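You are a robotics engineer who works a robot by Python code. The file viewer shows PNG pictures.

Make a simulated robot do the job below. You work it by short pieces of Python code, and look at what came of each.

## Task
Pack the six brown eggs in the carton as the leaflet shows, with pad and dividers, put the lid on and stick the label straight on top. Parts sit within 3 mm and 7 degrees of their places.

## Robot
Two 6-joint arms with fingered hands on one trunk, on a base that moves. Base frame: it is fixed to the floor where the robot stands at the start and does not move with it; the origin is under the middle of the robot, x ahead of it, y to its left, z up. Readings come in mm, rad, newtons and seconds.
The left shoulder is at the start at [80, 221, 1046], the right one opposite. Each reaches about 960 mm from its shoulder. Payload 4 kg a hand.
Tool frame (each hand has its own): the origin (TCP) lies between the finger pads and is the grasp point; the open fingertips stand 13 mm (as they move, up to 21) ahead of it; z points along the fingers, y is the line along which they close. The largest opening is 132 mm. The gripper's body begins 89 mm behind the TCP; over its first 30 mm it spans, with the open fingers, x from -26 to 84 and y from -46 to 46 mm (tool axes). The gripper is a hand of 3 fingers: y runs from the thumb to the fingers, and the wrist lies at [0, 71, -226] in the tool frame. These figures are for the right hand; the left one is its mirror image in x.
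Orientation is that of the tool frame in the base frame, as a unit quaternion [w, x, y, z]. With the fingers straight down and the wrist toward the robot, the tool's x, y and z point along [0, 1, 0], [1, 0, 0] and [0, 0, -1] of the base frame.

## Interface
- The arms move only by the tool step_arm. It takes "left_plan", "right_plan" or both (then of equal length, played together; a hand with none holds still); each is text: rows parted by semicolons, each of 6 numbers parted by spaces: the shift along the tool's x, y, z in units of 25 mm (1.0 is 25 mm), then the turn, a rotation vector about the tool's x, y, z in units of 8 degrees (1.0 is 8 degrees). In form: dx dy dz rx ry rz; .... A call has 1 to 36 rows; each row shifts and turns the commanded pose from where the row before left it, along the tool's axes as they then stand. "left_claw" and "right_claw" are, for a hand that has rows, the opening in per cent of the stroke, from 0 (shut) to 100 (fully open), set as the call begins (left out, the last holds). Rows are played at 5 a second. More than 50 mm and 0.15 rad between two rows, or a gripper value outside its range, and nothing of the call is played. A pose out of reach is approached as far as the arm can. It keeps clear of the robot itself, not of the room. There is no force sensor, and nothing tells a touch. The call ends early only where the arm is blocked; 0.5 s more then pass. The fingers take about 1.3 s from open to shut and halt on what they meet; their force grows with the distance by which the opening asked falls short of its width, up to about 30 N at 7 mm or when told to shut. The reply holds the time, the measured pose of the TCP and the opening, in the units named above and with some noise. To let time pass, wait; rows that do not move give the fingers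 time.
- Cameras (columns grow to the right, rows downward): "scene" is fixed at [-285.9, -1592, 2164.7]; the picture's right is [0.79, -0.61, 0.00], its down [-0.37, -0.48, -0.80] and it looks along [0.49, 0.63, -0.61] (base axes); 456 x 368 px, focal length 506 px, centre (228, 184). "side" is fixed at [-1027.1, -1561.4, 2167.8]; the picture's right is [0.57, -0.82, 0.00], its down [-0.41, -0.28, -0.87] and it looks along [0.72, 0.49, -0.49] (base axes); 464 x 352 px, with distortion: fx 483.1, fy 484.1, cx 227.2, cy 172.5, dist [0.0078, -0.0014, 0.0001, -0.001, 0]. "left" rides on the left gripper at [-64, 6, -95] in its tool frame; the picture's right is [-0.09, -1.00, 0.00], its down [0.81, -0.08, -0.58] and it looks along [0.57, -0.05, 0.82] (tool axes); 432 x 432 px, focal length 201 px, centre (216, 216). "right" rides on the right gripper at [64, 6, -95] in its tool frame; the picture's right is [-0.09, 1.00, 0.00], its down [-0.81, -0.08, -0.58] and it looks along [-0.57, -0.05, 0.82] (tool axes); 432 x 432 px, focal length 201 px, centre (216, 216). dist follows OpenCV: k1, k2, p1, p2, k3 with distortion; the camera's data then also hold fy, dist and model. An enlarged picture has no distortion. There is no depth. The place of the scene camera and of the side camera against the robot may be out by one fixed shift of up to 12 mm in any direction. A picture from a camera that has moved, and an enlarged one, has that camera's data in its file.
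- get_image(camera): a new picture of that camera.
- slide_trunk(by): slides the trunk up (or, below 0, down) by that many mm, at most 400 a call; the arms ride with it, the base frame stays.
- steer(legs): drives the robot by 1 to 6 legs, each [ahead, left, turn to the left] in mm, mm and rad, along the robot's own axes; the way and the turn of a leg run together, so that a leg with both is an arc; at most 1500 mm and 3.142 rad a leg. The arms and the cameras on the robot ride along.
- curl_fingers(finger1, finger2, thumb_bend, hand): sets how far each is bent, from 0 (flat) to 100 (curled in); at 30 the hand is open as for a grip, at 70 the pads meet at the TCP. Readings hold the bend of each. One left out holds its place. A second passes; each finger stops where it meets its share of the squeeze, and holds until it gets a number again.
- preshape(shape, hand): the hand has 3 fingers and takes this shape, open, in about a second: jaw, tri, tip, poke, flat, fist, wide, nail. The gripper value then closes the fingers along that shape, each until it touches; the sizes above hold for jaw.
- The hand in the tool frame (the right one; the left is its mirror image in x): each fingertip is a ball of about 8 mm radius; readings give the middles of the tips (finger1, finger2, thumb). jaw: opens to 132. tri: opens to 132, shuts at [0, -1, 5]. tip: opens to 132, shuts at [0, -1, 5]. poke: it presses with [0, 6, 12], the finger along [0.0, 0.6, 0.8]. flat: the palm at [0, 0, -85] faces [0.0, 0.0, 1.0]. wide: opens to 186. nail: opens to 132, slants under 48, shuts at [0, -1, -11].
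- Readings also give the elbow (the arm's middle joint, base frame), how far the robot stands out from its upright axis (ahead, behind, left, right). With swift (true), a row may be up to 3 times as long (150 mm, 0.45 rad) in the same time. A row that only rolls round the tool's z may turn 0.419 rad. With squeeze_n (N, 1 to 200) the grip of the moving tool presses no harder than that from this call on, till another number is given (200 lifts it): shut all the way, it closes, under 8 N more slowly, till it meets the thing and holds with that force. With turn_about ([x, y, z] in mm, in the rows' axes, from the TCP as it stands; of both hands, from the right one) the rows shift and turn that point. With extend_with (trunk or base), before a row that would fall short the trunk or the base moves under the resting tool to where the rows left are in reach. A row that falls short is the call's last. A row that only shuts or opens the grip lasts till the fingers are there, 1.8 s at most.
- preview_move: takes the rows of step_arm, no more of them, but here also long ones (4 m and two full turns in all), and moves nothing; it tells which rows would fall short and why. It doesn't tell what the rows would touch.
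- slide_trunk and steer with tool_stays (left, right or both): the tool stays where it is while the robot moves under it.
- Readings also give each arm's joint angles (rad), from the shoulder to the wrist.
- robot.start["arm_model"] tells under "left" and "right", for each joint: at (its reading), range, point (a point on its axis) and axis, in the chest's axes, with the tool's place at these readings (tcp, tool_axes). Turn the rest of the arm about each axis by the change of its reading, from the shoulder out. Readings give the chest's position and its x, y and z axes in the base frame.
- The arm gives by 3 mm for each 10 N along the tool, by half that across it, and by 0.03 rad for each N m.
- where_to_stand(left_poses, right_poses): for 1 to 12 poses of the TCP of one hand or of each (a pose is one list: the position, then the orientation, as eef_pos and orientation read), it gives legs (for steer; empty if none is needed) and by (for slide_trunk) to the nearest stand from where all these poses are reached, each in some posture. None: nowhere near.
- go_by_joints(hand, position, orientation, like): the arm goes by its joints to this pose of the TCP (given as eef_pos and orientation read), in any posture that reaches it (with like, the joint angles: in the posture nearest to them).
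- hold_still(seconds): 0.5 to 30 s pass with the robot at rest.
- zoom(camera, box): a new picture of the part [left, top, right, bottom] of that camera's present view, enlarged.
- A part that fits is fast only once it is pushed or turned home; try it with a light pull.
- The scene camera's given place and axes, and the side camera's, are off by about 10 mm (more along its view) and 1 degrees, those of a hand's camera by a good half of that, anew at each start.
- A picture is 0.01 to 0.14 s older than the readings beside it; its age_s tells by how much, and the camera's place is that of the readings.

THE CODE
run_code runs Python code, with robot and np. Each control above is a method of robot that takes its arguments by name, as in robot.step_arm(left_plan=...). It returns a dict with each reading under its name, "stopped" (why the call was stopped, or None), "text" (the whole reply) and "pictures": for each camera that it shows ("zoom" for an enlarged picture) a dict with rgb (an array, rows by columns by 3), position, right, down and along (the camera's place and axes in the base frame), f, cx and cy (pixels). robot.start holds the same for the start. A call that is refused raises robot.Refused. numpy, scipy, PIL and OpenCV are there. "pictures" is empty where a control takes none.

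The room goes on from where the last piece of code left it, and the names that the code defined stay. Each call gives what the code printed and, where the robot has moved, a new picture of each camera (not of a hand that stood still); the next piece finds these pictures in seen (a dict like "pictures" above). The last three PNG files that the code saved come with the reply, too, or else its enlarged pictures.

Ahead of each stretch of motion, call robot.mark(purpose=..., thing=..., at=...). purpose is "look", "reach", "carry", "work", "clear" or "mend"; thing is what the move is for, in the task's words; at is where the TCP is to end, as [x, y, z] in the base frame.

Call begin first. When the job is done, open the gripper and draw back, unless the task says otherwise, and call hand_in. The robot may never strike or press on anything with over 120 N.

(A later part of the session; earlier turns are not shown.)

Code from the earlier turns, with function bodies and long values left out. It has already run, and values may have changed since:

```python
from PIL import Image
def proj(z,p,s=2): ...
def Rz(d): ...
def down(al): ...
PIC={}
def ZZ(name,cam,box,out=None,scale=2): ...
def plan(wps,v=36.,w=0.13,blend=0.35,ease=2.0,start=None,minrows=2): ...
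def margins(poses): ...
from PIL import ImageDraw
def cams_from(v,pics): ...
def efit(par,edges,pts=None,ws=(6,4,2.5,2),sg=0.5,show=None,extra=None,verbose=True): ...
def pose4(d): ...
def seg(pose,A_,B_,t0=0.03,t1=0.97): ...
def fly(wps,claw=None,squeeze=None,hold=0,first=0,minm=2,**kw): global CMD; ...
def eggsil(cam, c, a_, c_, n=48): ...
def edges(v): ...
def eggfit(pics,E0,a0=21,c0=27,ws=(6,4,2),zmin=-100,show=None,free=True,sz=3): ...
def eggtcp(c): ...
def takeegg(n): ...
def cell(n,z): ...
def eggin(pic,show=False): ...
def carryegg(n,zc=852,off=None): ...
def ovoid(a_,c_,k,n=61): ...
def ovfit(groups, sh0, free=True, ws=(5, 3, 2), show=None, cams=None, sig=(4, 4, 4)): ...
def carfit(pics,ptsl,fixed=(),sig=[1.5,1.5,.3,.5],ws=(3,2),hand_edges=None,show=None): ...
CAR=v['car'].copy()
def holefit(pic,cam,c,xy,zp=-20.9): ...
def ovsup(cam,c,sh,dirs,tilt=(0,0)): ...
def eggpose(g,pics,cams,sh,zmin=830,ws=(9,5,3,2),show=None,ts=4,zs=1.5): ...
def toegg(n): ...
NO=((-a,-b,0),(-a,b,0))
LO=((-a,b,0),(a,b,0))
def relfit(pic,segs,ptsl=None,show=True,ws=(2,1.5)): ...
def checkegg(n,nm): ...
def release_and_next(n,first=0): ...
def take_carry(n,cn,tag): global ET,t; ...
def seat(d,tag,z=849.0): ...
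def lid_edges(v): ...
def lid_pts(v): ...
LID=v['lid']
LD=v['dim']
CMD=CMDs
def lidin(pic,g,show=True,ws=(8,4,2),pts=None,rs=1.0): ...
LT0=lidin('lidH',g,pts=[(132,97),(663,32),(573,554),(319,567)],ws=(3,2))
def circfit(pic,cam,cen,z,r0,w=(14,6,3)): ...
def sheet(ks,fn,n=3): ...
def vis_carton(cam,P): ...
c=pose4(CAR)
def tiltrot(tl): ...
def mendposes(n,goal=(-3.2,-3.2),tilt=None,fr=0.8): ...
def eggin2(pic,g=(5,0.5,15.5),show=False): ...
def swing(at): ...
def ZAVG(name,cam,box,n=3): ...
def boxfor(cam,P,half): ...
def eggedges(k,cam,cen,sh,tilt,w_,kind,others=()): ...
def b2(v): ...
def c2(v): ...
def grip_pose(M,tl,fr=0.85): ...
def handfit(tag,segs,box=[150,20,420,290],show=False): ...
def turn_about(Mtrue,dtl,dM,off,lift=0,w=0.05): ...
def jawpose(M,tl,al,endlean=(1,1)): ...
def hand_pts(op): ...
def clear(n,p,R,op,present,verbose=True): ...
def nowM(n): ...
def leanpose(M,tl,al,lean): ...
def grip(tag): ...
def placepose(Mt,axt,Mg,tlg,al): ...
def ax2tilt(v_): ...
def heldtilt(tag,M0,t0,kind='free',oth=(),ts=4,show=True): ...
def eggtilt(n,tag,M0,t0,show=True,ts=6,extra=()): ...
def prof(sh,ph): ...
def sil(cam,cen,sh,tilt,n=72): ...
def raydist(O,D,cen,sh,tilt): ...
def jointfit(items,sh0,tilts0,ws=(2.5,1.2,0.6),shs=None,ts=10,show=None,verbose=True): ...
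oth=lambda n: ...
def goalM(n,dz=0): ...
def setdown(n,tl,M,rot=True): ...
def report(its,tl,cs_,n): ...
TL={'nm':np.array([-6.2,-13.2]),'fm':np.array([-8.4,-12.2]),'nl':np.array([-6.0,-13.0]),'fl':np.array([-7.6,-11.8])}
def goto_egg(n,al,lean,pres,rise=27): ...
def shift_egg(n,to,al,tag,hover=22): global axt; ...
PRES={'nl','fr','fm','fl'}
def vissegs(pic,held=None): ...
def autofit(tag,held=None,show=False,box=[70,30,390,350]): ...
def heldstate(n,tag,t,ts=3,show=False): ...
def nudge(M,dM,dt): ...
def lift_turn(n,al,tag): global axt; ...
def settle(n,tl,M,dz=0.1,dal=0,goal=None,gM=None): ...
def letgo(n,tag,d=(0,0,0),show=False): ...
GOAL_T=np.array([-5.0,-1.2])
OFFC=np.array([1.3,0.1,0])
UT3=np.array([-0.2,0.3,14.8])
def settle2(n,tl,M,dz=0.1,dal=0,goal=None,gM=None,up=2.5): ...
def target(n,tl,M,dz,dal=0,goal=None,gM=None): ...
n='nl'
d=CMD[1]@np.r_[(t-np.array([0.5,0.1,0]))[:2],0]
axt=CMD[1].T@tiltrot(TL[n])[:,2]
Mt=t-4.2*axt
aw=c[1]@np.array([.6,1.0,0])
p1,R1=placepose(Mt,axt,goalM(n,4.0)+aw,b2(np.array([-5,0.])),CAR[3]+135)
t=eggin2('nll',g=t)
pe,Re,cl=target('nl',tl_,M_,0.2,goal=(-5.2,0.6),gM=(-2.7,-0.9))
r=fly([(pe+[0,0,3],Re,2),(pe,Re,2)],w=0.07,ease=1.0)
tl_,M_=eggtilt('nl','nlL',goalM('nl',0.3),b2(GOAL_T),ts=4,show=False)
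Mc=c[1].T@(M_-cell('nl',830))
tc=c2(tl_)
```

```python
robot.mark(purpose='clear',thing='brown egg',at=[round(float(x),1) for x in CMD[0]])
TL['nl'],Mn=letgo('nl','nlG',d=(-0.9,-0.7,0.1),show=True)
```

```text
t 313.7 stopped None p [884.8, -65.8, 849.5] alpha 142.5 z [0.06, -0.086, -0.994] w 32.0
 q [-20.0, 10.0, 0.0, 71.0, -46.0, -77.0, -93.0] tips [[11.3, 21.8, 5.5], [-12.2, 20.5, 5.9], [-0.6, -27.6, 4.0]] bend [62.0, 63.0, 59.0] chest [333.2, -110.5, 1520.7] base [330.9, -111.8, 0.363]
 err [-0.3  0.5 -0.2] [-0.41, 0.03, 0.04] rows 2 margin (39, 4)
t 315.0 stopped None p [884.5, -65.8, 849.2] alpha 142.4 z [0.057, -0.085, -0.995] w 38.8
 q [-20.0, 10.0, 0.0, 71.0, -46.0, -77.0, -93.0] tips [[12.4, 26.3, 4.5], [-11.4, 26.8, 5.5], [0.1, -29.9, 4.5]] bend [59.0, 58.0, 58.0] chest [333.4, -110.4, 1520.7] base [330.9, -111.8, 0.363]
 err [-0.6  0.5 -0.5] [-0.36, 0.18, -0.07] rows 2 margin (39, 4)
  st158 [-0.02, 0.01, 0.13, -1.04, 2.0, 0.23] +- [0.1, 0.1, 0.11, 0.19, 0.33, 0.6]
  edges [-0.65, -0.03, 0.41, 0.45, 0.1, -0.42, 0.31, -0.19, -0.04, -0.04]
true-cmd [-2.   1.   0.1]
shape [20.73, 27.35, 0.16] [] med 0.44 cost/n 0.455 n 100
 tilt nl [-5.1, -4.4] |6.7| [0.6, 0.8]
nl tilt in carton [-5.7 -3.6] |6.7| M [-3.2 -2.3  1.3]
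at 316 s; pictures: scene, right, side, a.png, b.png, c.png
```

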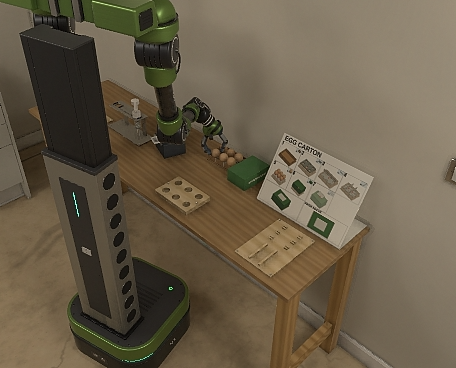

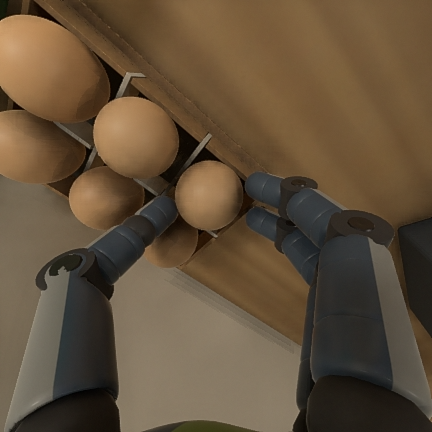

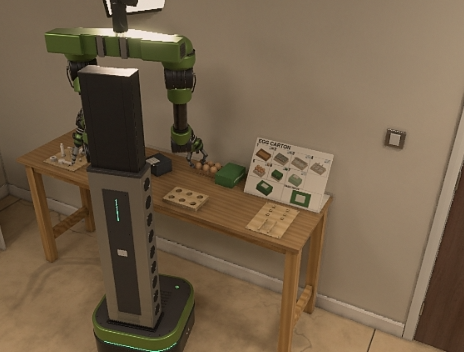

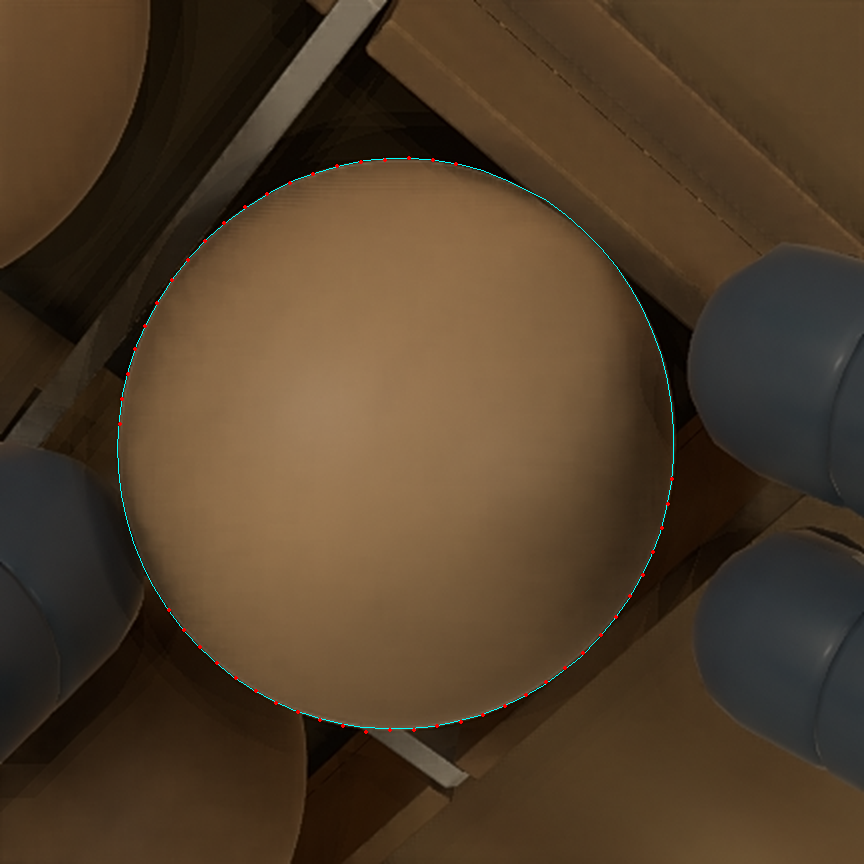

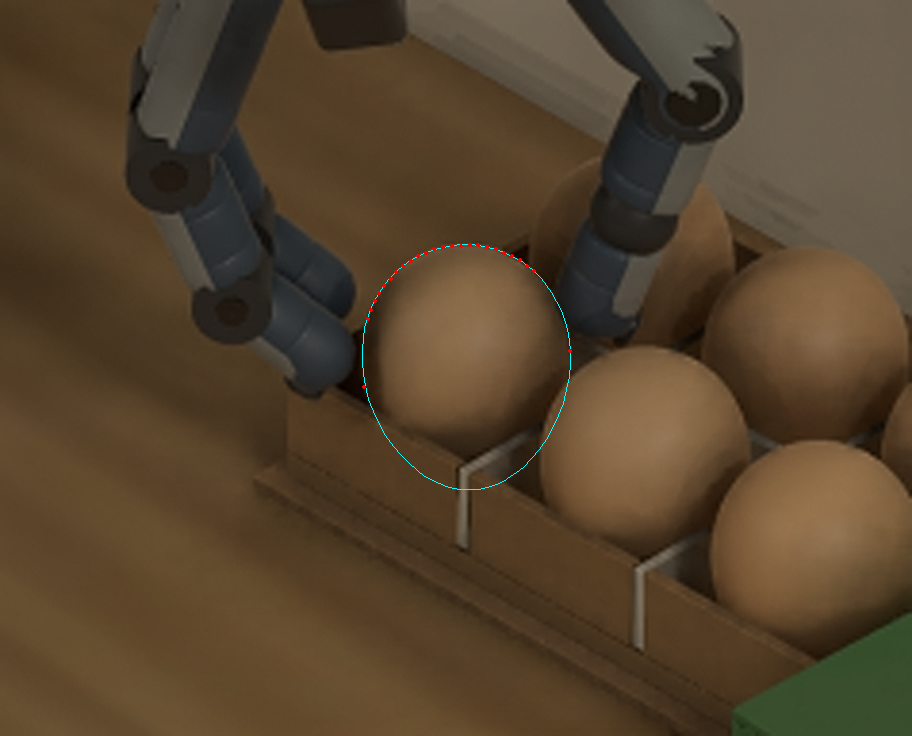

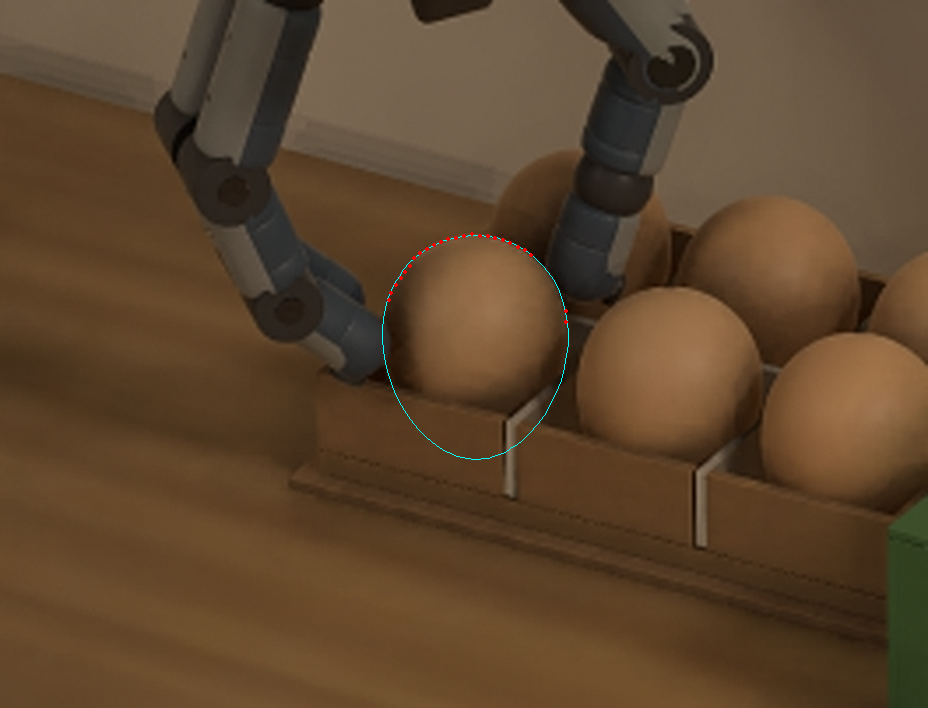

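```python
print(LT0, LID, LD)
Rl=down(94.43); pl=np.array([912.6,-272.5,851.5])
robot.mark(purpose='reach',thing='lid',at=[round(float(x),1) for x in pl])
c0,Rc=CMD[0].copy(),CMD[1].copy(); up=-Rc[:,2]
r=fly([(c0+[0,0,8],Rc,8),(c0+[0,0,34],Rc,18),(c0+[0,-14,46],Rc,24)],ease=1.2)
r=fly([(np.array([900,-190,905.]),down(112)),(pl+[0,0,46],Rl),(pl+[0,0,24],Rl,14)],claw=92)
ZZ('lidh','right',[0,0,432,432]); ZZ('lidS','scene',[200,120,290,200])
```

```text
(array([ 0.1, -0.3, 11.5]), array([[-1., -0.,  0.],
       [-0.,  1.,  0.],
       [-0.,  0., -1.]])) [ 911.9 -273.3  862.     4.4] [78.  53.8 61.3]
t 317.5 stopped None p [883.9, -77.8, 893.5] alpha 142.4 z [0.058, -0.083, -0.995] w 38.9
 q [-19.0, 7.0, 0.0, 82.0, -45.0, -82.0, -100.0] tips [[12.4, 26.3, 4.5], [-12.7, 28.2, 4.6], [-0.2, -28.9, 5.3]] bend [58.0, 58.0, 58.0] chest [333.2, -110.7, 1520.7] base [330.9, -111.8, 0.363]
 err [-1.2  2.5 -2.2] [-0.2, 0.12, -0.07] rows 5 margin (34, 4)
t 320.0 stopped None p [912.7, -272.2, 876.6] alpha 94.6 z [-0.004, -0.002, -1.0] w 122.8
 q [9.0, 8.0, 0.0, 80.0, -40.0, -93.0, -83.0] tips [[12.1, 68.9, 5.6], [-12.1, 67.8, 4.8], [0.1, -70.5, 3.8]] bend [33.0, 33.0, 33.0] chest [333.9, -111.1, 1520.0] base [330.9, -111.8, 0.363]
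 err [0.1 0.3 1.1] [-0.12, 0.22, 0.16] rows 11 margin (20, 4)
at 320 s; pictures: scene, right, side, 1113_zoom.png, 1114_zoom.png
```

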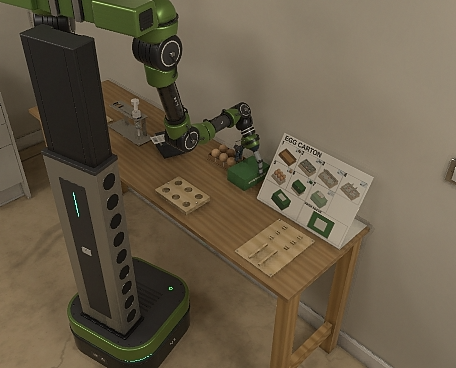

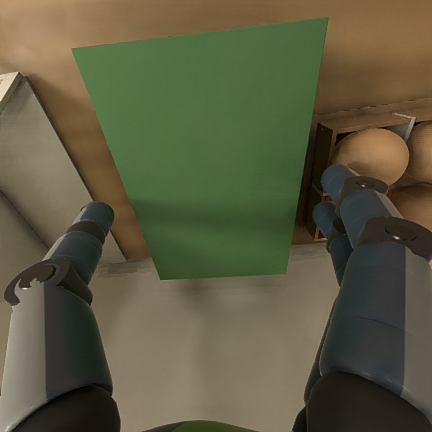

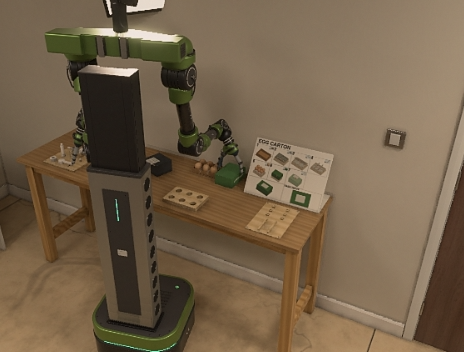

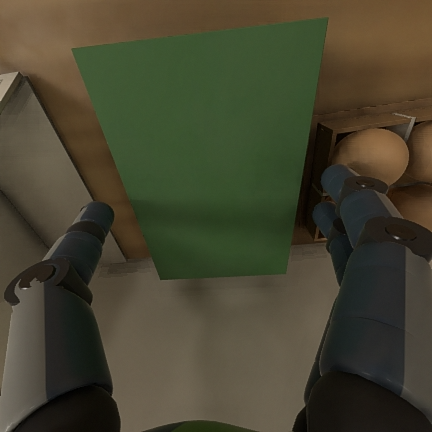

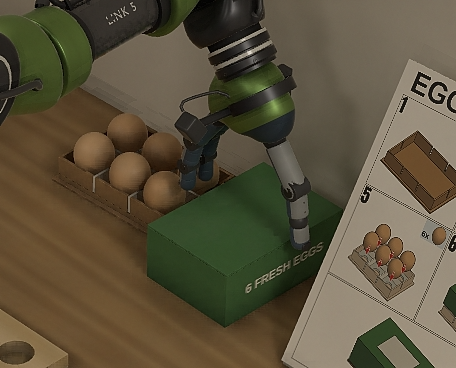

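```python
g=(LT0[0]*0+np.array([0,0,14.5]),LT0[1])
o=lidin('lidh',g)
ZZ('leafS','scene',[258,180,350,250],out='a.png'); ZZ('eggS','scene',[200,130,260,178],out='b.png'); ZZ('eggD','side',[182,142,242,188],out='c.png')
```

```text
d [0.21, -0.15, 0.34, -0.27, -0.04, -0.02] +- [0.07, 0.18, 0.12, 0.36, 0.11, 0.07]
  edges [0.14, -0.04, 0.02, -0.15, -0.02, 0.01]
lid in tool [0.21, -0.15, 14.84] rot [-0.27, -0.04, -0.02]
at 320 s; pictures: a.png, b.png, c.png
```

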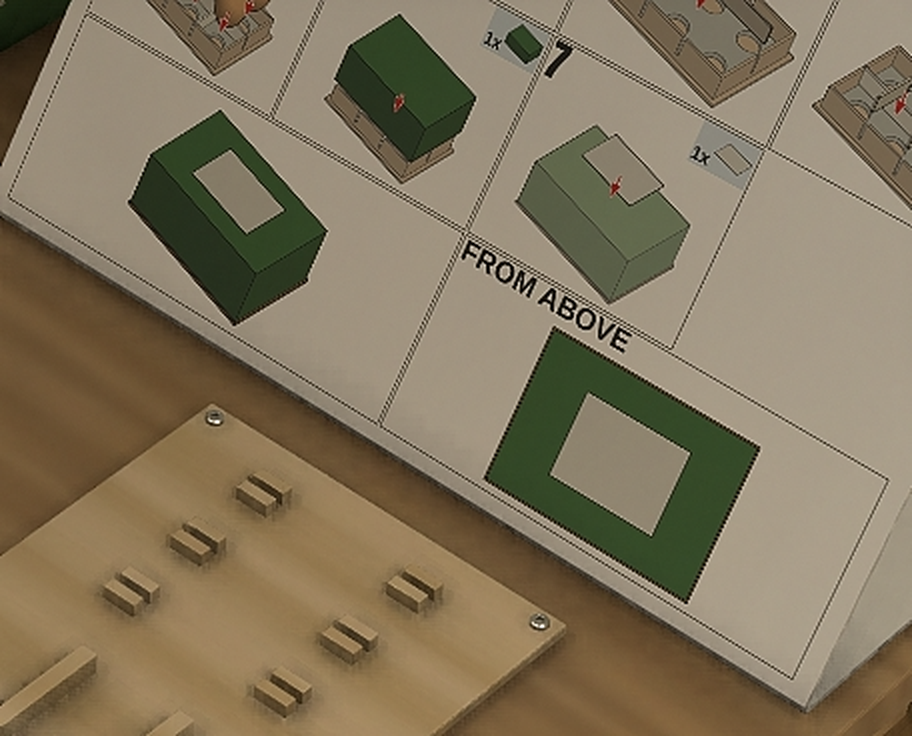

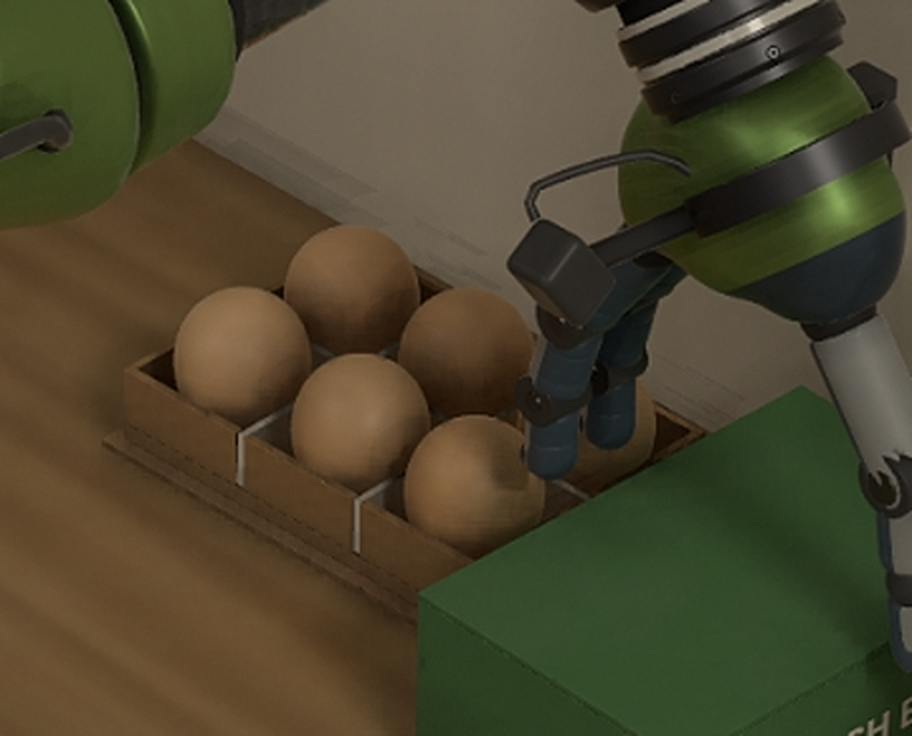

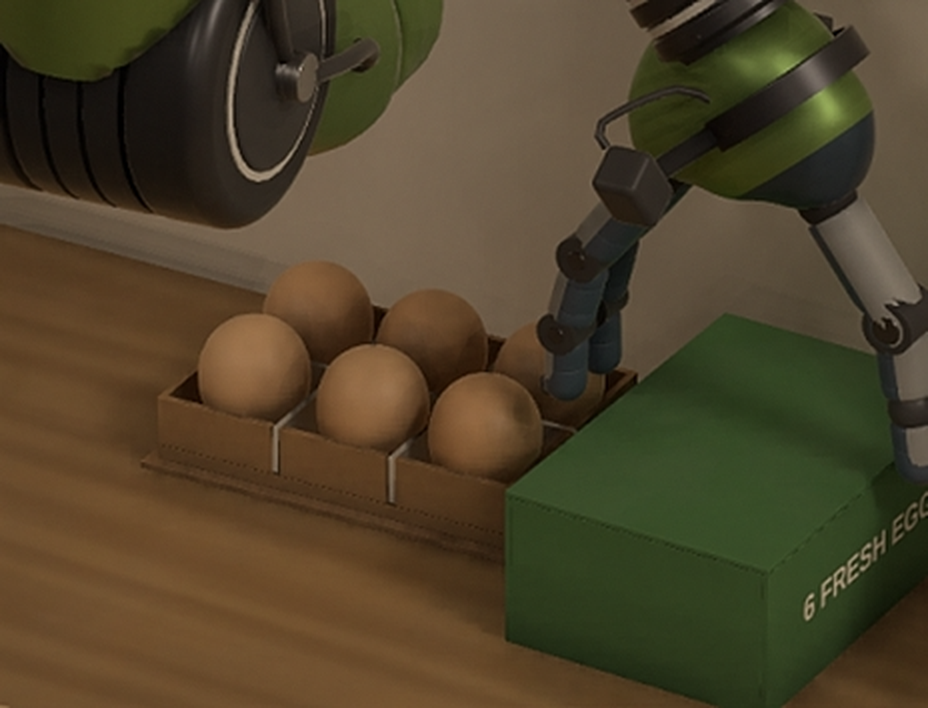

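```python
print([ (k,PIC[k]['state']) for k in PIC if PIC[k]['cam']!='right'][80:140])
hx,hy=50.18,74.5
def carfit(pics,show=None):
    def edges(v):
        cc=(c[0]+np.r_[v['d'][:2],0],Rz(CAR[3]+v['d'][2])); E=[]
        for k in pics:
            E+=[(k,)+seg(cc,(-hx,hy,-2),(-hx,hy,-18),0,1),(k,)+seg(cc,*LO,0.03,0.22)]
            E+=[(k,)+seg(cc,*NO,*tt) for tt in ((0.3,0.33),(0.36,0.45),(0.58,0.64),(0.68,0.76),(0.9,0.98))]
        return E
    return efit({'d':(np.zeros(3),[2,2,0.3])},edges,None,ws=(3,2.5,2),show=show)
ZAVG('carS','scene',[200,130,260,178],4); ZAVG('carD','side',[182,142,242,188],4)
v=carfit(['carS','carD'],show=['carS','carD'])
```

```text
[('side_c33', 43), ('side_h34', 45), ('side_h35', 46), ('sc_h35', 46), ('side_h36', 47), ('sc_h36', 47), ('sc_h37', 48), ('side_h38', 49), ('sc_h38', 49), ('sc_h38b', 49), ('side_h38b', 49), ('e1s', 49), ('e1d', 49), ('e2ss', 56), ('e2sd', 56), ('e3ss', 61), ('e3sd', 61), ('e4ss', 69), ('e5ss', 75), ('lidS', 160), ('lidD', 79), ('leafS', 160), ('lidS2', 81), ('leaf5', 81), ('leaf5d', 81), ('m1s', 86), ('m1s2', 88), ('m1d2', 88), ('m1tS', 88), ('m1tD', 88), ('m1uS', 89), ('m1uD', 89), ('m2tS', 92), ('m2tD', 92), ('m2uS', 93), ('m2uD', 93), ('m2vS', 94), ('m2vD', 94), ('n1tS', 98), ('n1tD', 98), ('n2s', 101), ('n2tr', 101), ('n2tS', 101), ('n2tD', 101), ('n2uS', 104), ('n2uD', 104), ('n2rS', 106), ('n2rD', 106), ('n2r2S', 106), ('n2r2D', 106), ('n3uS', 108), ('n3uD', 108), ('n3vS', 109), ('n3vD', 109), ('n3rS', 111), ('n3rD', 111), ('n3chkS', 112), ('n3chkD', 112), ('n4uS', 114), ('n4uD', 114)]
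  d [1.89, -0.31, -0.06] +- [0.21, 0.29, 0.22]
  edges [1.0, 1.29, -0.04, -0.38, 0.91, 0.83, 0.88, 0.11, 1.49, -0.54, -0.74, 0.23, -0.29, 0.16]
at 320 s; pictures: a.png, b.png
```

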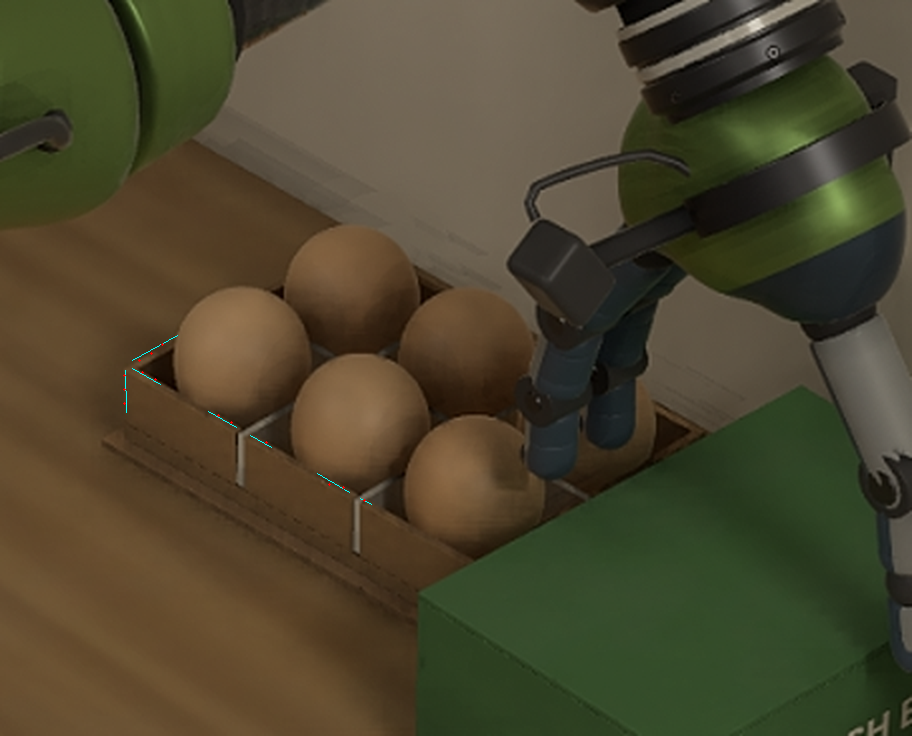

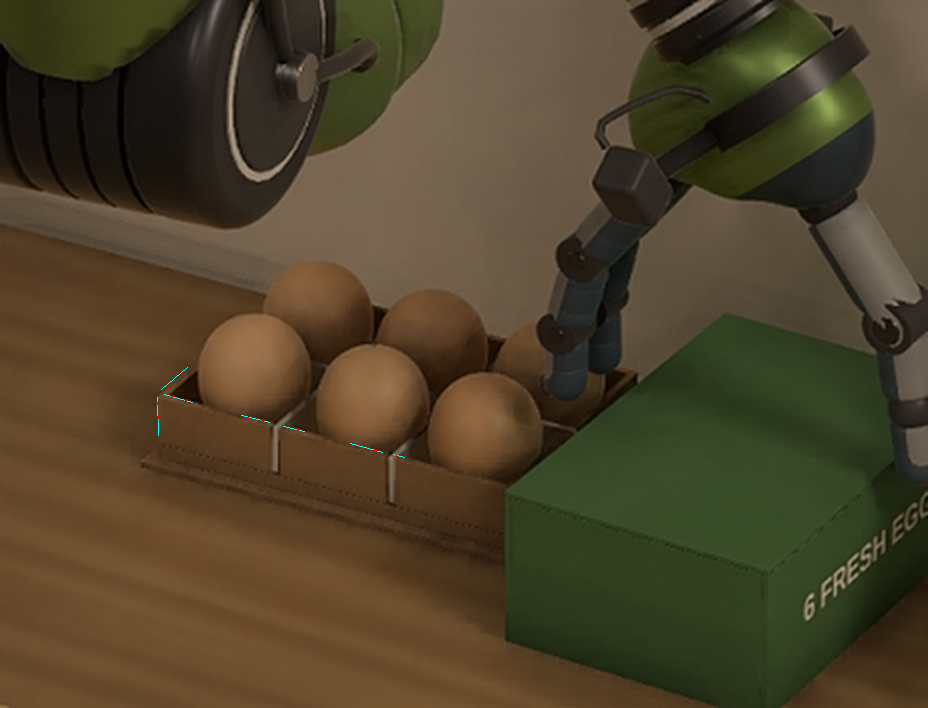

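```python
import cv2
def warp_to(src,dst):
    a,b=PIC[src],PIC[dst]; s=b['f']/a['f']
    A=np.array([[s,0,b['cx']-s*a['cx']+0.5*s-0.5],[0,s,b['cy']-s*a['cy']+0.5*s-0.5]])
    return cv2.warpAffine(a['rgb'].astype(np.float32),A,(b['rgb'].shape[1],b['rgb'].shape[0]),flags=cv2.INTER_CUBIC)
def shiftof(src,dst,box):
    A=warp_to(src,dst).mean(2); B=PIC[dst]['rgb'].astype(np.float32).mean(2); l,t_,r_,b_=box
    a=A[t_:b_,l:r_].copy(); b=B[t_:b_,l:r_].copy()
    M=np.eye(2,3,dtype=np.float32); cc,M=cv2.findTransformECC(a,b,M,cv2.MOTION_TRANSLATION,(3,100,1e-5),None,3); return M[:,2].round(2).tolist(),round(cc,3)
for s in ('e1s','e2ss','e5ss','n2tS','nmFS','flFS','nlGS'):
    try: print(s,PIC[s]['f'],shiftof(s,'carS',(108,222,132,250)),shiftof(s,'carS',(168,254,190,282)),shiftof(s,'carS',(48,190,80,232)),'lid',shiftof(s,'carS',(200,290,230,320)))
    except Exception as e: print(s,str(e)[:50])
for s in ('e1d','e2sd','n2tD','nmFD','flFD','nlGD'):
    try: print(s,PIC[s]['f'],shiftof(s,'carD',(128,218,150,242)),shiftof(s,'carD',(186,232,206,256)),shiftof(s,'carD',(66,205,96,240)),'lid',shiftof(s,'carD',(246,236,270,262)))
    except Exception as e: print(s,str(e)[:50])
print(proj(cams_from({},['carS'])['carS'],c[0]+[1,0,0],1)-proj(cams_from({},['carS'])['carS'],c[0],1))
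```

```text
e1s 3842.1 ([1.559999942779541, 1.5], 0.952) ([2.4200000762939453, 1.590000033378601], 0.868) ([1.6799999475479126, 1.090000033378601], 0.916) lid ([0.05000000074505806, -0.009999999776482582], 0.986)
e2ss 3842.1 ([1.7100000381469727, 1.1100000143051147], 0.961) ([2.0899999141693115, 1.2100000381469727], 0.956) ([1.4199999570846558, 1.0800000429153442], 0.681) lid ([-0.1599999964237213, 0.3499999940395355], 0.898)
e5ss 3842.1 ([1.5399999618530273, 1.0399999618530273], 0.946) ([2.759999990463257, 1.7599999904632568], 0.939) ([1.4500000476837158, 1.090000033378601], 0.65) lid ([-0.07999999821186066, 0.3400000035762787], 0.879)
n2tS OpenCV(4.12.0) /io/opencv/modules/video/src/ecc.cp
nmFS 5637.5 ([1.5700000524520874, -0.1899999976158142], 0.821) ([2.180000066757202, 0.5899999737739563], 0.96) ([2.859999895095825, 0.75], 0.86) lid ([-0.3199999928474426, -0.7200000286102295], 0.905)
flFS OpenCV(4.12.0) /io/opencv/modules/video/src/ecc.cp
nlGS OpenCV(4.12.0) /io/opencv/modules/video/src/ecc.cp
e1d OpenCV(4.12.0) /io/opencv/modules/video/src/ecc.cp
e2sd OpenCV(4.12.0) /io/opencv/modules/video/src/ecc.cp
n2tD OpenCV(4.12.0) /io/opencv/modules/video/src/ecc.cp
nmFD 6131.0 ([0.8799999952316284, 0.1599999964237213], 0.88) ([2.009999990463257, 0.05000000074505806], 0.934) ([1.840000033378601, 0.6399999856948853], 0.867) lid ([0.6800000071525574, 0.8500000238418579], 0.925)
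flFD 6358.1 ([0.4000000059604645, 0.1599999964237213], 0.841) ([1.409999966621399, -0.30000001192092896], 0.833) ([1.559999942779541, 0.17000000178813934], 0.837) lid ([0.46000000834465027, 0.03999999910593033], 0.79)
nlGD OpenCV(4.12.0) /io/opencv/modules/video/src/ecc.cp
[ 1.3 -0.6]
at 320 s; pictures: none, as the robot has not moved
```

```python
def sv(a,fn,k=2): Image.fromarray(np.clip(a,0,255).astype(np.uint8)).resize((a.shape[1]*k,a.shape[0]*k),Image.LANCZOS).save(fn)
for k in ('e1s','e1d','sc_h38b','side_h38b','e2sd','sc_h38','side_h38'): print(k,PIC[k]['f'],PIC[k]['cx'],PIC[k]['cy'],PIC[k]['rgb'].shape)
sv(warp_to('e1s','carS')*1.5,'a.png'); sv(warp_to('e1d','carD')*1.5,'b.png'); sv(warp_to('e2sd','carD')*1.5,'c.png')
```

```text
e1s 3842.1 212.8 412.0 (368, 456, 3)
e1d 3731.9 349.4 234.9 (354, 464, 3)
sc_h38b 6780.1 80.5 526.0 (368, 456, 3)
side_h38b 7463.9 373.8 238.8 (354, 464, 3)
e2sd 3731.9 349.4 234.9 (354, 464, 3)
sc_h38 3842.1 212.8 412.0 (368, 456, 3)
side_h38 3731.9 349.4 234.9 (354, 464, 3)
at 320 s; pictures: a.png, b.png, c.png
```

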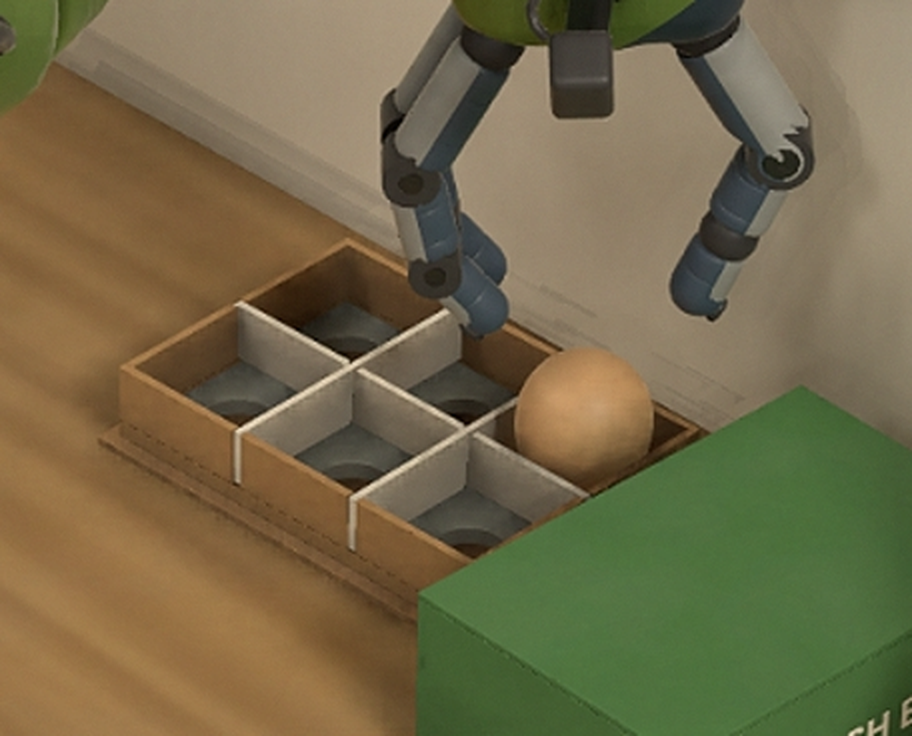

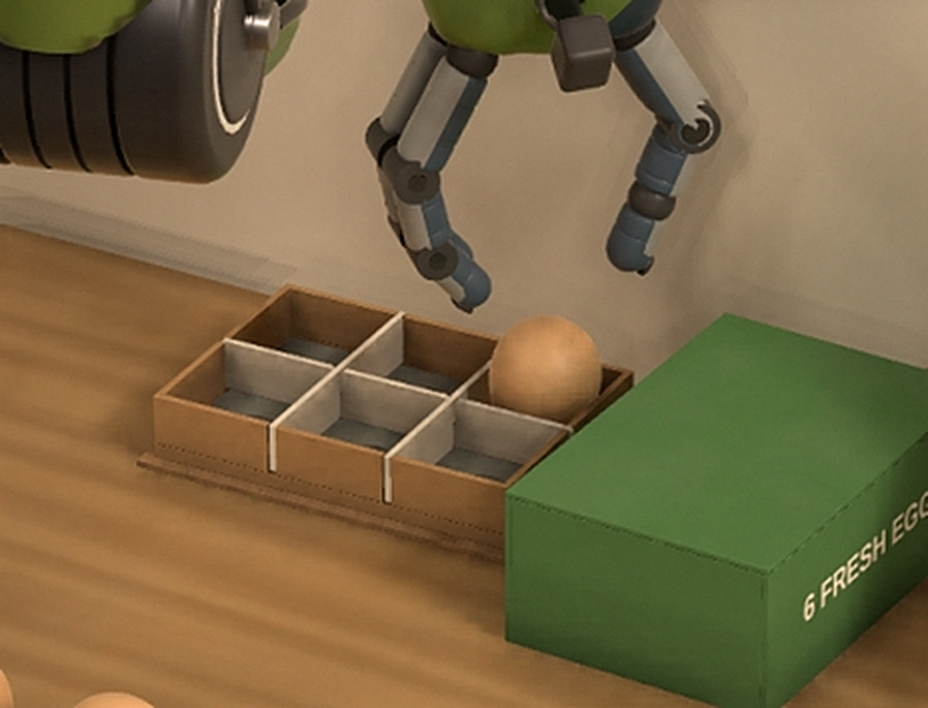

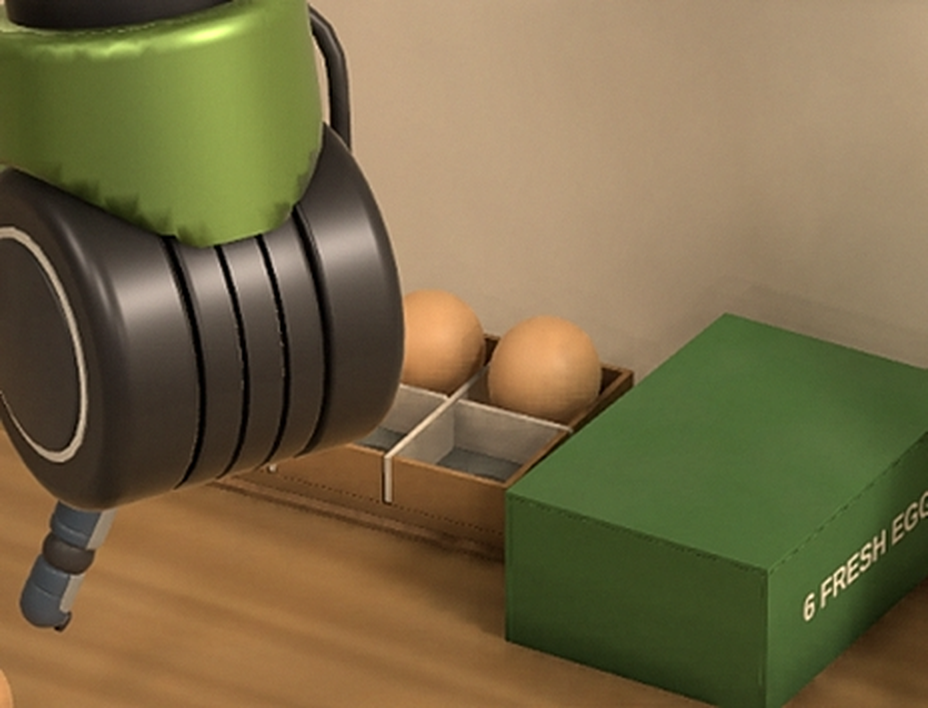

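```python
from scipy.ndimage import gaussian_filter, map_coordinates
from scipy.optimize import least_squares
def prep(k):
    a=np.log(PIC[k]['rgb'].astype(float).mean(2)+5); return gaussian_filter(a,0.8)-gaussian_filter(a,4)
def patchpts():
    P=[]
    # near wall lower part + flange (3D points on the real surfaces)
    for y0,y1 in ((55,78),(30,55),(-15,15),(-50,-30)):
        ys=np.arange(y0,y1,0.7)
        wall=[(-hx,y,z) for y in ys if y<hy+2 for z in np.arange(-26,-14,0.7)]
        fl=[(x,y,-26.4) for y in ys for x in np.arange(-hx-9,-hx,0.7)]
        P.append(np.array(wall+fl))
    P.append(np.array([(x,y,0) for x in np.arange(-hx-3,-hx+8,0.6) for y in np.arange(hy-8,hy+4,0.6)]))
    P.append(np.array([(-hx,y,z) for y in np.arange(hy-5,hy+5,0.6) for z in np.arange(-20,-2,0.7)]))
    P.append(np.array([(x,y,0) for x in np.arange(hx-10,hx+4,0.6) for y in np.arange(-hy+0,-hy+9,0.6)]))
    return P
def cardiff(pairs,P,base):
    cs=cams_from({},[k for p_ in pairs for k in p_]); I={k:prep(k) for p_ in pairs for k in p_}
    def smp(k,X):
        cam=cs[k]; d=X-cam['position']; z=d@cam['along']; u=cam['f']*(d@cam['right'])/z+cam['cx']; v=cam['f']*(d@cam['down'])/z+cam['cy']
        s=map_coordinates(I[k],[v-0.5,u-0.5],order=3); s=s-s.mean(); return s/np.sqrt((s**2).mean())
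    def f(x):
        r=[]
        for a,b in pairs:
            for p_ in P:
                r.append((smp(a,base[0]+p_@base[1].T)-smp(b,base[0]+np.r_[x[:2],0]+p_@(Rz(x[2])@base[1]).T))*10/np.sqrt(len(p_)))
        return np.concatenate(r)
    s=least_squares(f,[0.3,-1.3,0],diff_step=None,x_scale=[1,1,.5]); return s.x.round(2).tolist(),round(s.cost,1)
P=patchpts()
for pr in ([('e1s','carS')],[('e1d','carD')],[('e1s','carS'),('e1d','carD')],[('sc_h38','carS'),('side_h38','carD')],[('e1s','eggS'),('e1d','eggD')]):
    print(pr,cardiff(pr,P,c))
```

```text
[('e1s', 'carS')] ([0.19, -1.4, -0.15], np.float64(78.0))
[('e1d', 'carD')] ([0.13, -1.58, -0.08], np.float64(52.0))
[('e1s', 'carS'), ('e1d', 'carD')] ([0.17, -1.47, -0.13], np.float64(131.3))
[('sc_h38', 'carS'), ('side_h38', 'carD')] ([0.18, -1.47, -0.13], np.float64(132.0))
[('e1s', 'eggS'), ('e1d', 'eggD')] ([0.17, -1.46, -0.13], np.float64(131.2))
at 320 s; pictures: none, as the robot has not moved
```

```python
CAR0=list(CAR); CAR=[918.35,-112.69,829.43,7.53]; c=pose4(CAR)
r=fly([(pl+CMD[1]@np.array([0.2,0.3,0]),Rl,10)],ease=1.5)
r=fly([],claw=0,squeeze=10,hold=1)
ZZ('lidg','right',[0,0,432,432]); o=lidin('lidg',(np.array([0,0,-9.5]),LT0[1]))
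```

```text
t 321.4 stopped None p [911.6, -273.0, 852.1] alpha 94.6 z [-0.004, -0.002, -1.0] w 122.8
 q [9.0, 9.0, 0.0, 75.0, -40.0, -90.0, -80.0] tips [[12.1, 68.9, 5.6], [-12.1, 67.8, 4.8], [0.1, -70.5, 3.8]] bend [33.0, 33.0, 33.0] chest [333.8, -111.1, 1520.0] base [330.9, -111.8, 0.363]
 err [-0.8 -0.8  0.6] [-0.12, 0.22, 0.16] rows 4 margin (23, 4)
t 322.8 stopped None p [911.4, -273.0, 851.8] alpha 94.6 z [-0.004, -0.002, -1.0] w 103.6
 q [9.0, 9.0, 0.0, 75.0, -40.0, -90.0, -80.0] tips [[12.2, 60.1, 5.5], [-12.6, 60.2, 5.3], [0.0, -59.6, 3.9]] bend [38.0, 38.0, 39.0] chest [333.9, -111.1, 1520.0] base [330.9, -111.8, 0.363]
 err [-1.  -0.8  0.3] [-0.12, 0.22, 0.16] rows 1 margin (26, 4)
  d [0.02, -0.13, -1.68, -0.17, -0.13, 0.19] +- [0.05, 0.18, 0.08, 0.28, 0.08, 0.06]
  edges [0.07, 0.05, 0.1, -0.21, -0.01, 0.09]
lid in tool [0.02, -0.13, -11.18] rot [-0.17, -0.13, 0.19]
at 323 s; pictures: scene, right, side, 1129_zoom.png
```

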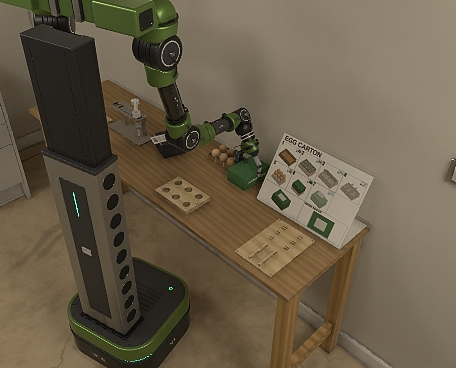

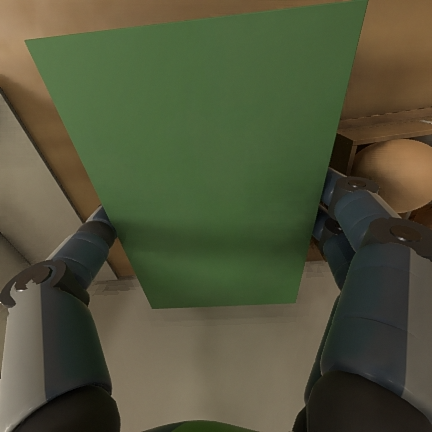

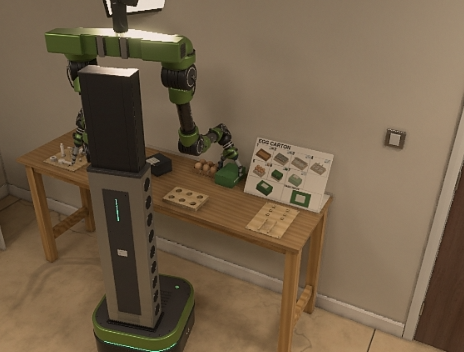

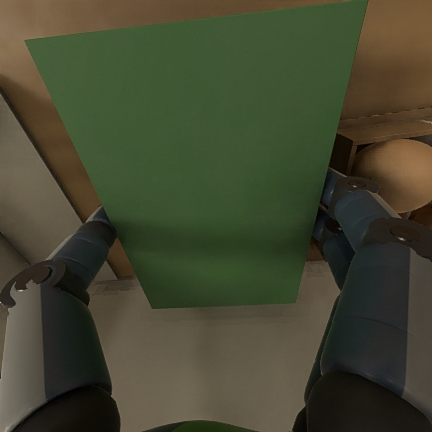

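```python
z1=ZZ('thS','scene',[236,128,286,188]); z2=ZZ('thD','side',[205,130,255,190])
cs=cams_from({},['thS','thD'])
p_,R_=CMD[0]+[-1,-.5,0.3],CMD[1]
for k,fn in (('thS','a.png'),('thD','b.png')):
    im=Image.fromarray(PIC[k]['rgb']); im=im.resize((im.width*2,im.height*2),Image.LANCZOS); dr=ImageDraw.Draw(im)
    for yy,col in ((-70,(0,255,0)),(-80,(255,255,0)),(-90,(255,0,0))):
        dr.line([tuple(proj(cs[k],p_+R_@np.array([0,yy,20.]))),tuple(proj(cs[k],p_+R_@np.array([0,yy,-100.])))],fill=col,width=1)
    for zz in (0,-20,-40,-60):
        dr.line([tuple(proj(cs[k],p_+R_@np.array([0,-50,zz*1.]))),tuple(proj(cs[k],p_+R_@np.array([0,-90,zz*1.])))],fill=(0,255,255),width=1)
    im.save(fn)
```

```text
at 323 s; pictures: a.png, b.png
```

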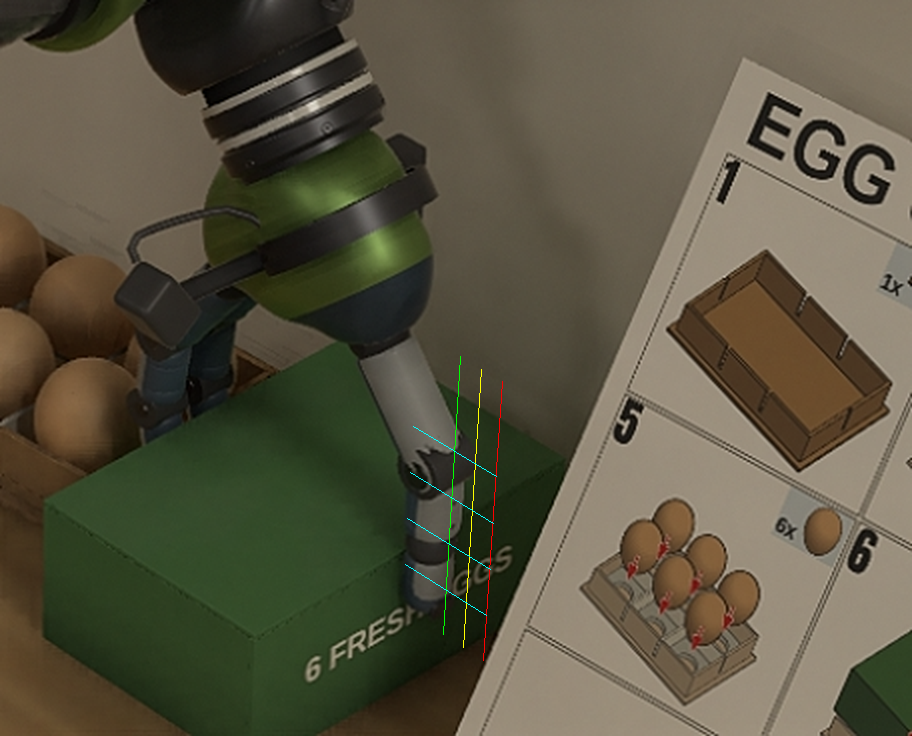

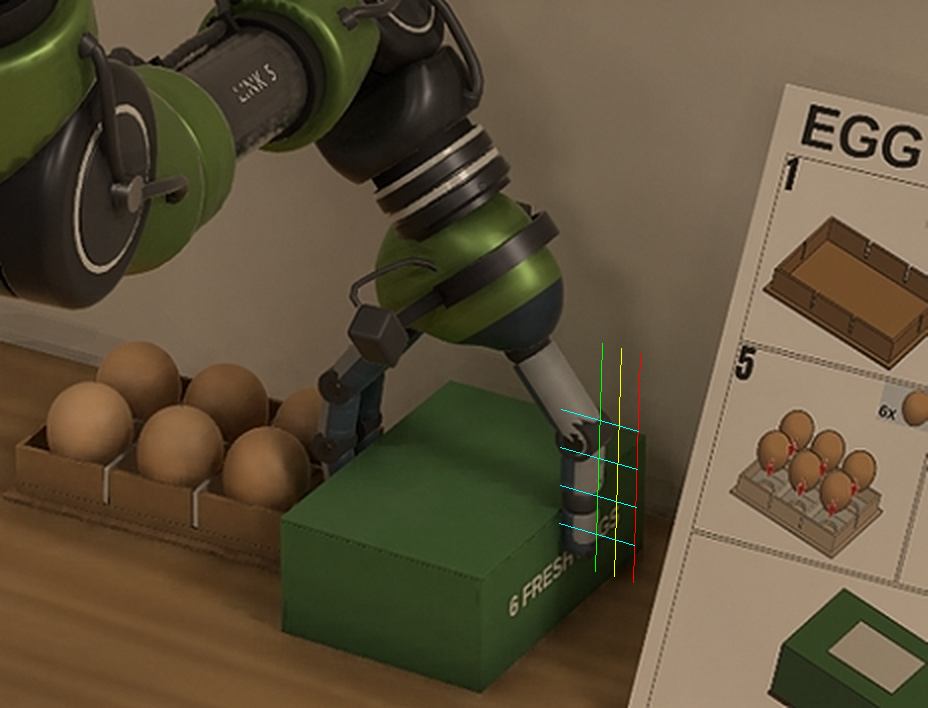

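```python
LT=o
Rp=down(CAR[3]+180.0)
pp=np.r_[np.array(CAR[:2])+OFFC[:2],854.0]
c0=CMD[0].copy()
wps=[(c0+[0,0,12],Rl,7),(c0+[-6,0,50],Rl,20),(c0+[-22,14,76],down(104),26),(np.array([884,-185,930.]),down(142)),(np.array([900,-125,930.]),down(178)),(pp+[0,0,73],Rp,12),(pp+[0,0,63],Rp,8)]
po=plan(wps); print(len(po),margins(po)[0])
for p_,R_ in po:
    cor=np.array([p_+R_@np.array([sx*78,sy*53.8,50.1]) for sx in (-1,1) for sy in (-1,1)]+[p_+R_@np.array([0,-74,-50.])])
    q=(cor-c[0])@c[1]
    print(p_.round(0),'wall %.0f'%(83.2-q[:,0].max()),'ymin %.0f'%cor[:,1].min(),'bottom %.0f'%cor[:4,2].min(),'qy max %.0f'%q[:4,1].max())
```

```text
21 (12, 5)
[ 912. -272.  853.] wall 29 ymin -346 bottom 803 qy max -99
[ 912. -272.  858.] wall 29 ymin -346 bottom 808 qy max -99
[ 911. -272.  869.] wall 30 ymin -346 bottom 819 qy max -99
[ 909. -272.  885.] wall 33 ymin -346 bottom 835 qy max -99
[ 903. -269.  904.] wall 40 ymin -342 bottom 854 qy max -98
[ 895. -260.  920.] wall 43 ymin -332 bottom 870 qy max -82
[ 890. -247.  927.] wall 42 ymin -324 bottom 877 qy max -61
[ 888. -234.  928.] wall 38 ymin -317 bottom 878 qy max -39
[ 887. -220.  929.] wall 35 ymin -308 bottom 879 qy max -19
[ 886. -206.  929.] wall 33 ymin -298 bottom 879 qy max -1
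[ 885. -193.  930.] wall 33 ymin -287 bottom 880 qy max 17
[ 886. -180.  930.] wall 32 ymin -275 bottom 880 qy max 32
[ 889. -168.  930.] wall 31 ymin -262 bottom 880 qy max 44
[ 892. -156.  930.] wall 31 ymin -248 bottom 880 qy max 55
[ 895. -144.  930.] wall 32 ymin -232 bottom 880 qy max 64
[ 898. -132.  930.] wall 34 ymin -216 bottom 880 qy max 72
[ 905. -123.  929.] wall 25 ymin -202 bottom 879 qy max 76
[ 913. -117.  928.] wall 15 ymin -199 bottom 878 qy max 78
[ 918. -113.  924.] wall 9 ymin -197 bottom 873 qy max 78
[ 920. -113.  919.] wall 8 ymin -197 bottom 869 qy max 78
[ 920. -113.  917.] wall 8 ymin -197 bottom 867 qy max 78
at 323 s; pictures: none, as the robot has not moved
```

```python
robot.mark(purpose='carry',thing='lid',at=[round(float(x),1) for x in pp])
r=fly(wps)
ZZ('lidc','right',[0,0,432,432]); o=lidin('lidc',LT)
ZAVG('lcS','scene',[196,112,266,182],3); ZAVG('lcD','side',[176,124,246,194],3)
sv(PIC['lcS']['rgb']*1.4,'a.png'); sv(PIC['lcD']['rgb']*1.4,'b.png')
```

```text
t 327.6 stopped None p [918.7, -112.5, 916.0] alpha -172.5 z [0.002, -0.004, -1.0] w 102.8
 q [-4.0, 3.0, 0.0, 93.0, -13.0, -58.0, -160.0] tips [[12.2, 60.1, 5.5], [-12.6, 60.2, 5.3], [0.0, -59.6, 3.9]] bend [38.0, 39.0, 39.0] chest [333.8, -110.8, 1520.0] base [330.9, -111.8, 0.363]
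 err [-1.   0.1 -1. ] [-0.24, -0.1, 0.01] rows 21 margin (12, 5)
  d [0.0, -0.26, -0.2, 0.01, -0.16, -0.03] +- [0.05, 0.18, 0.08, 0.28, 0.07, 0.06]
  edges [0.03, -0.06, 0.02, -0.11, 0.04, 0.02]
lid in tool [0.02, -0.4, -11.38] rot [0.01, -0.16, -0.03]
at 328 s; pictures: scene, right, side, a.png, b.png
```

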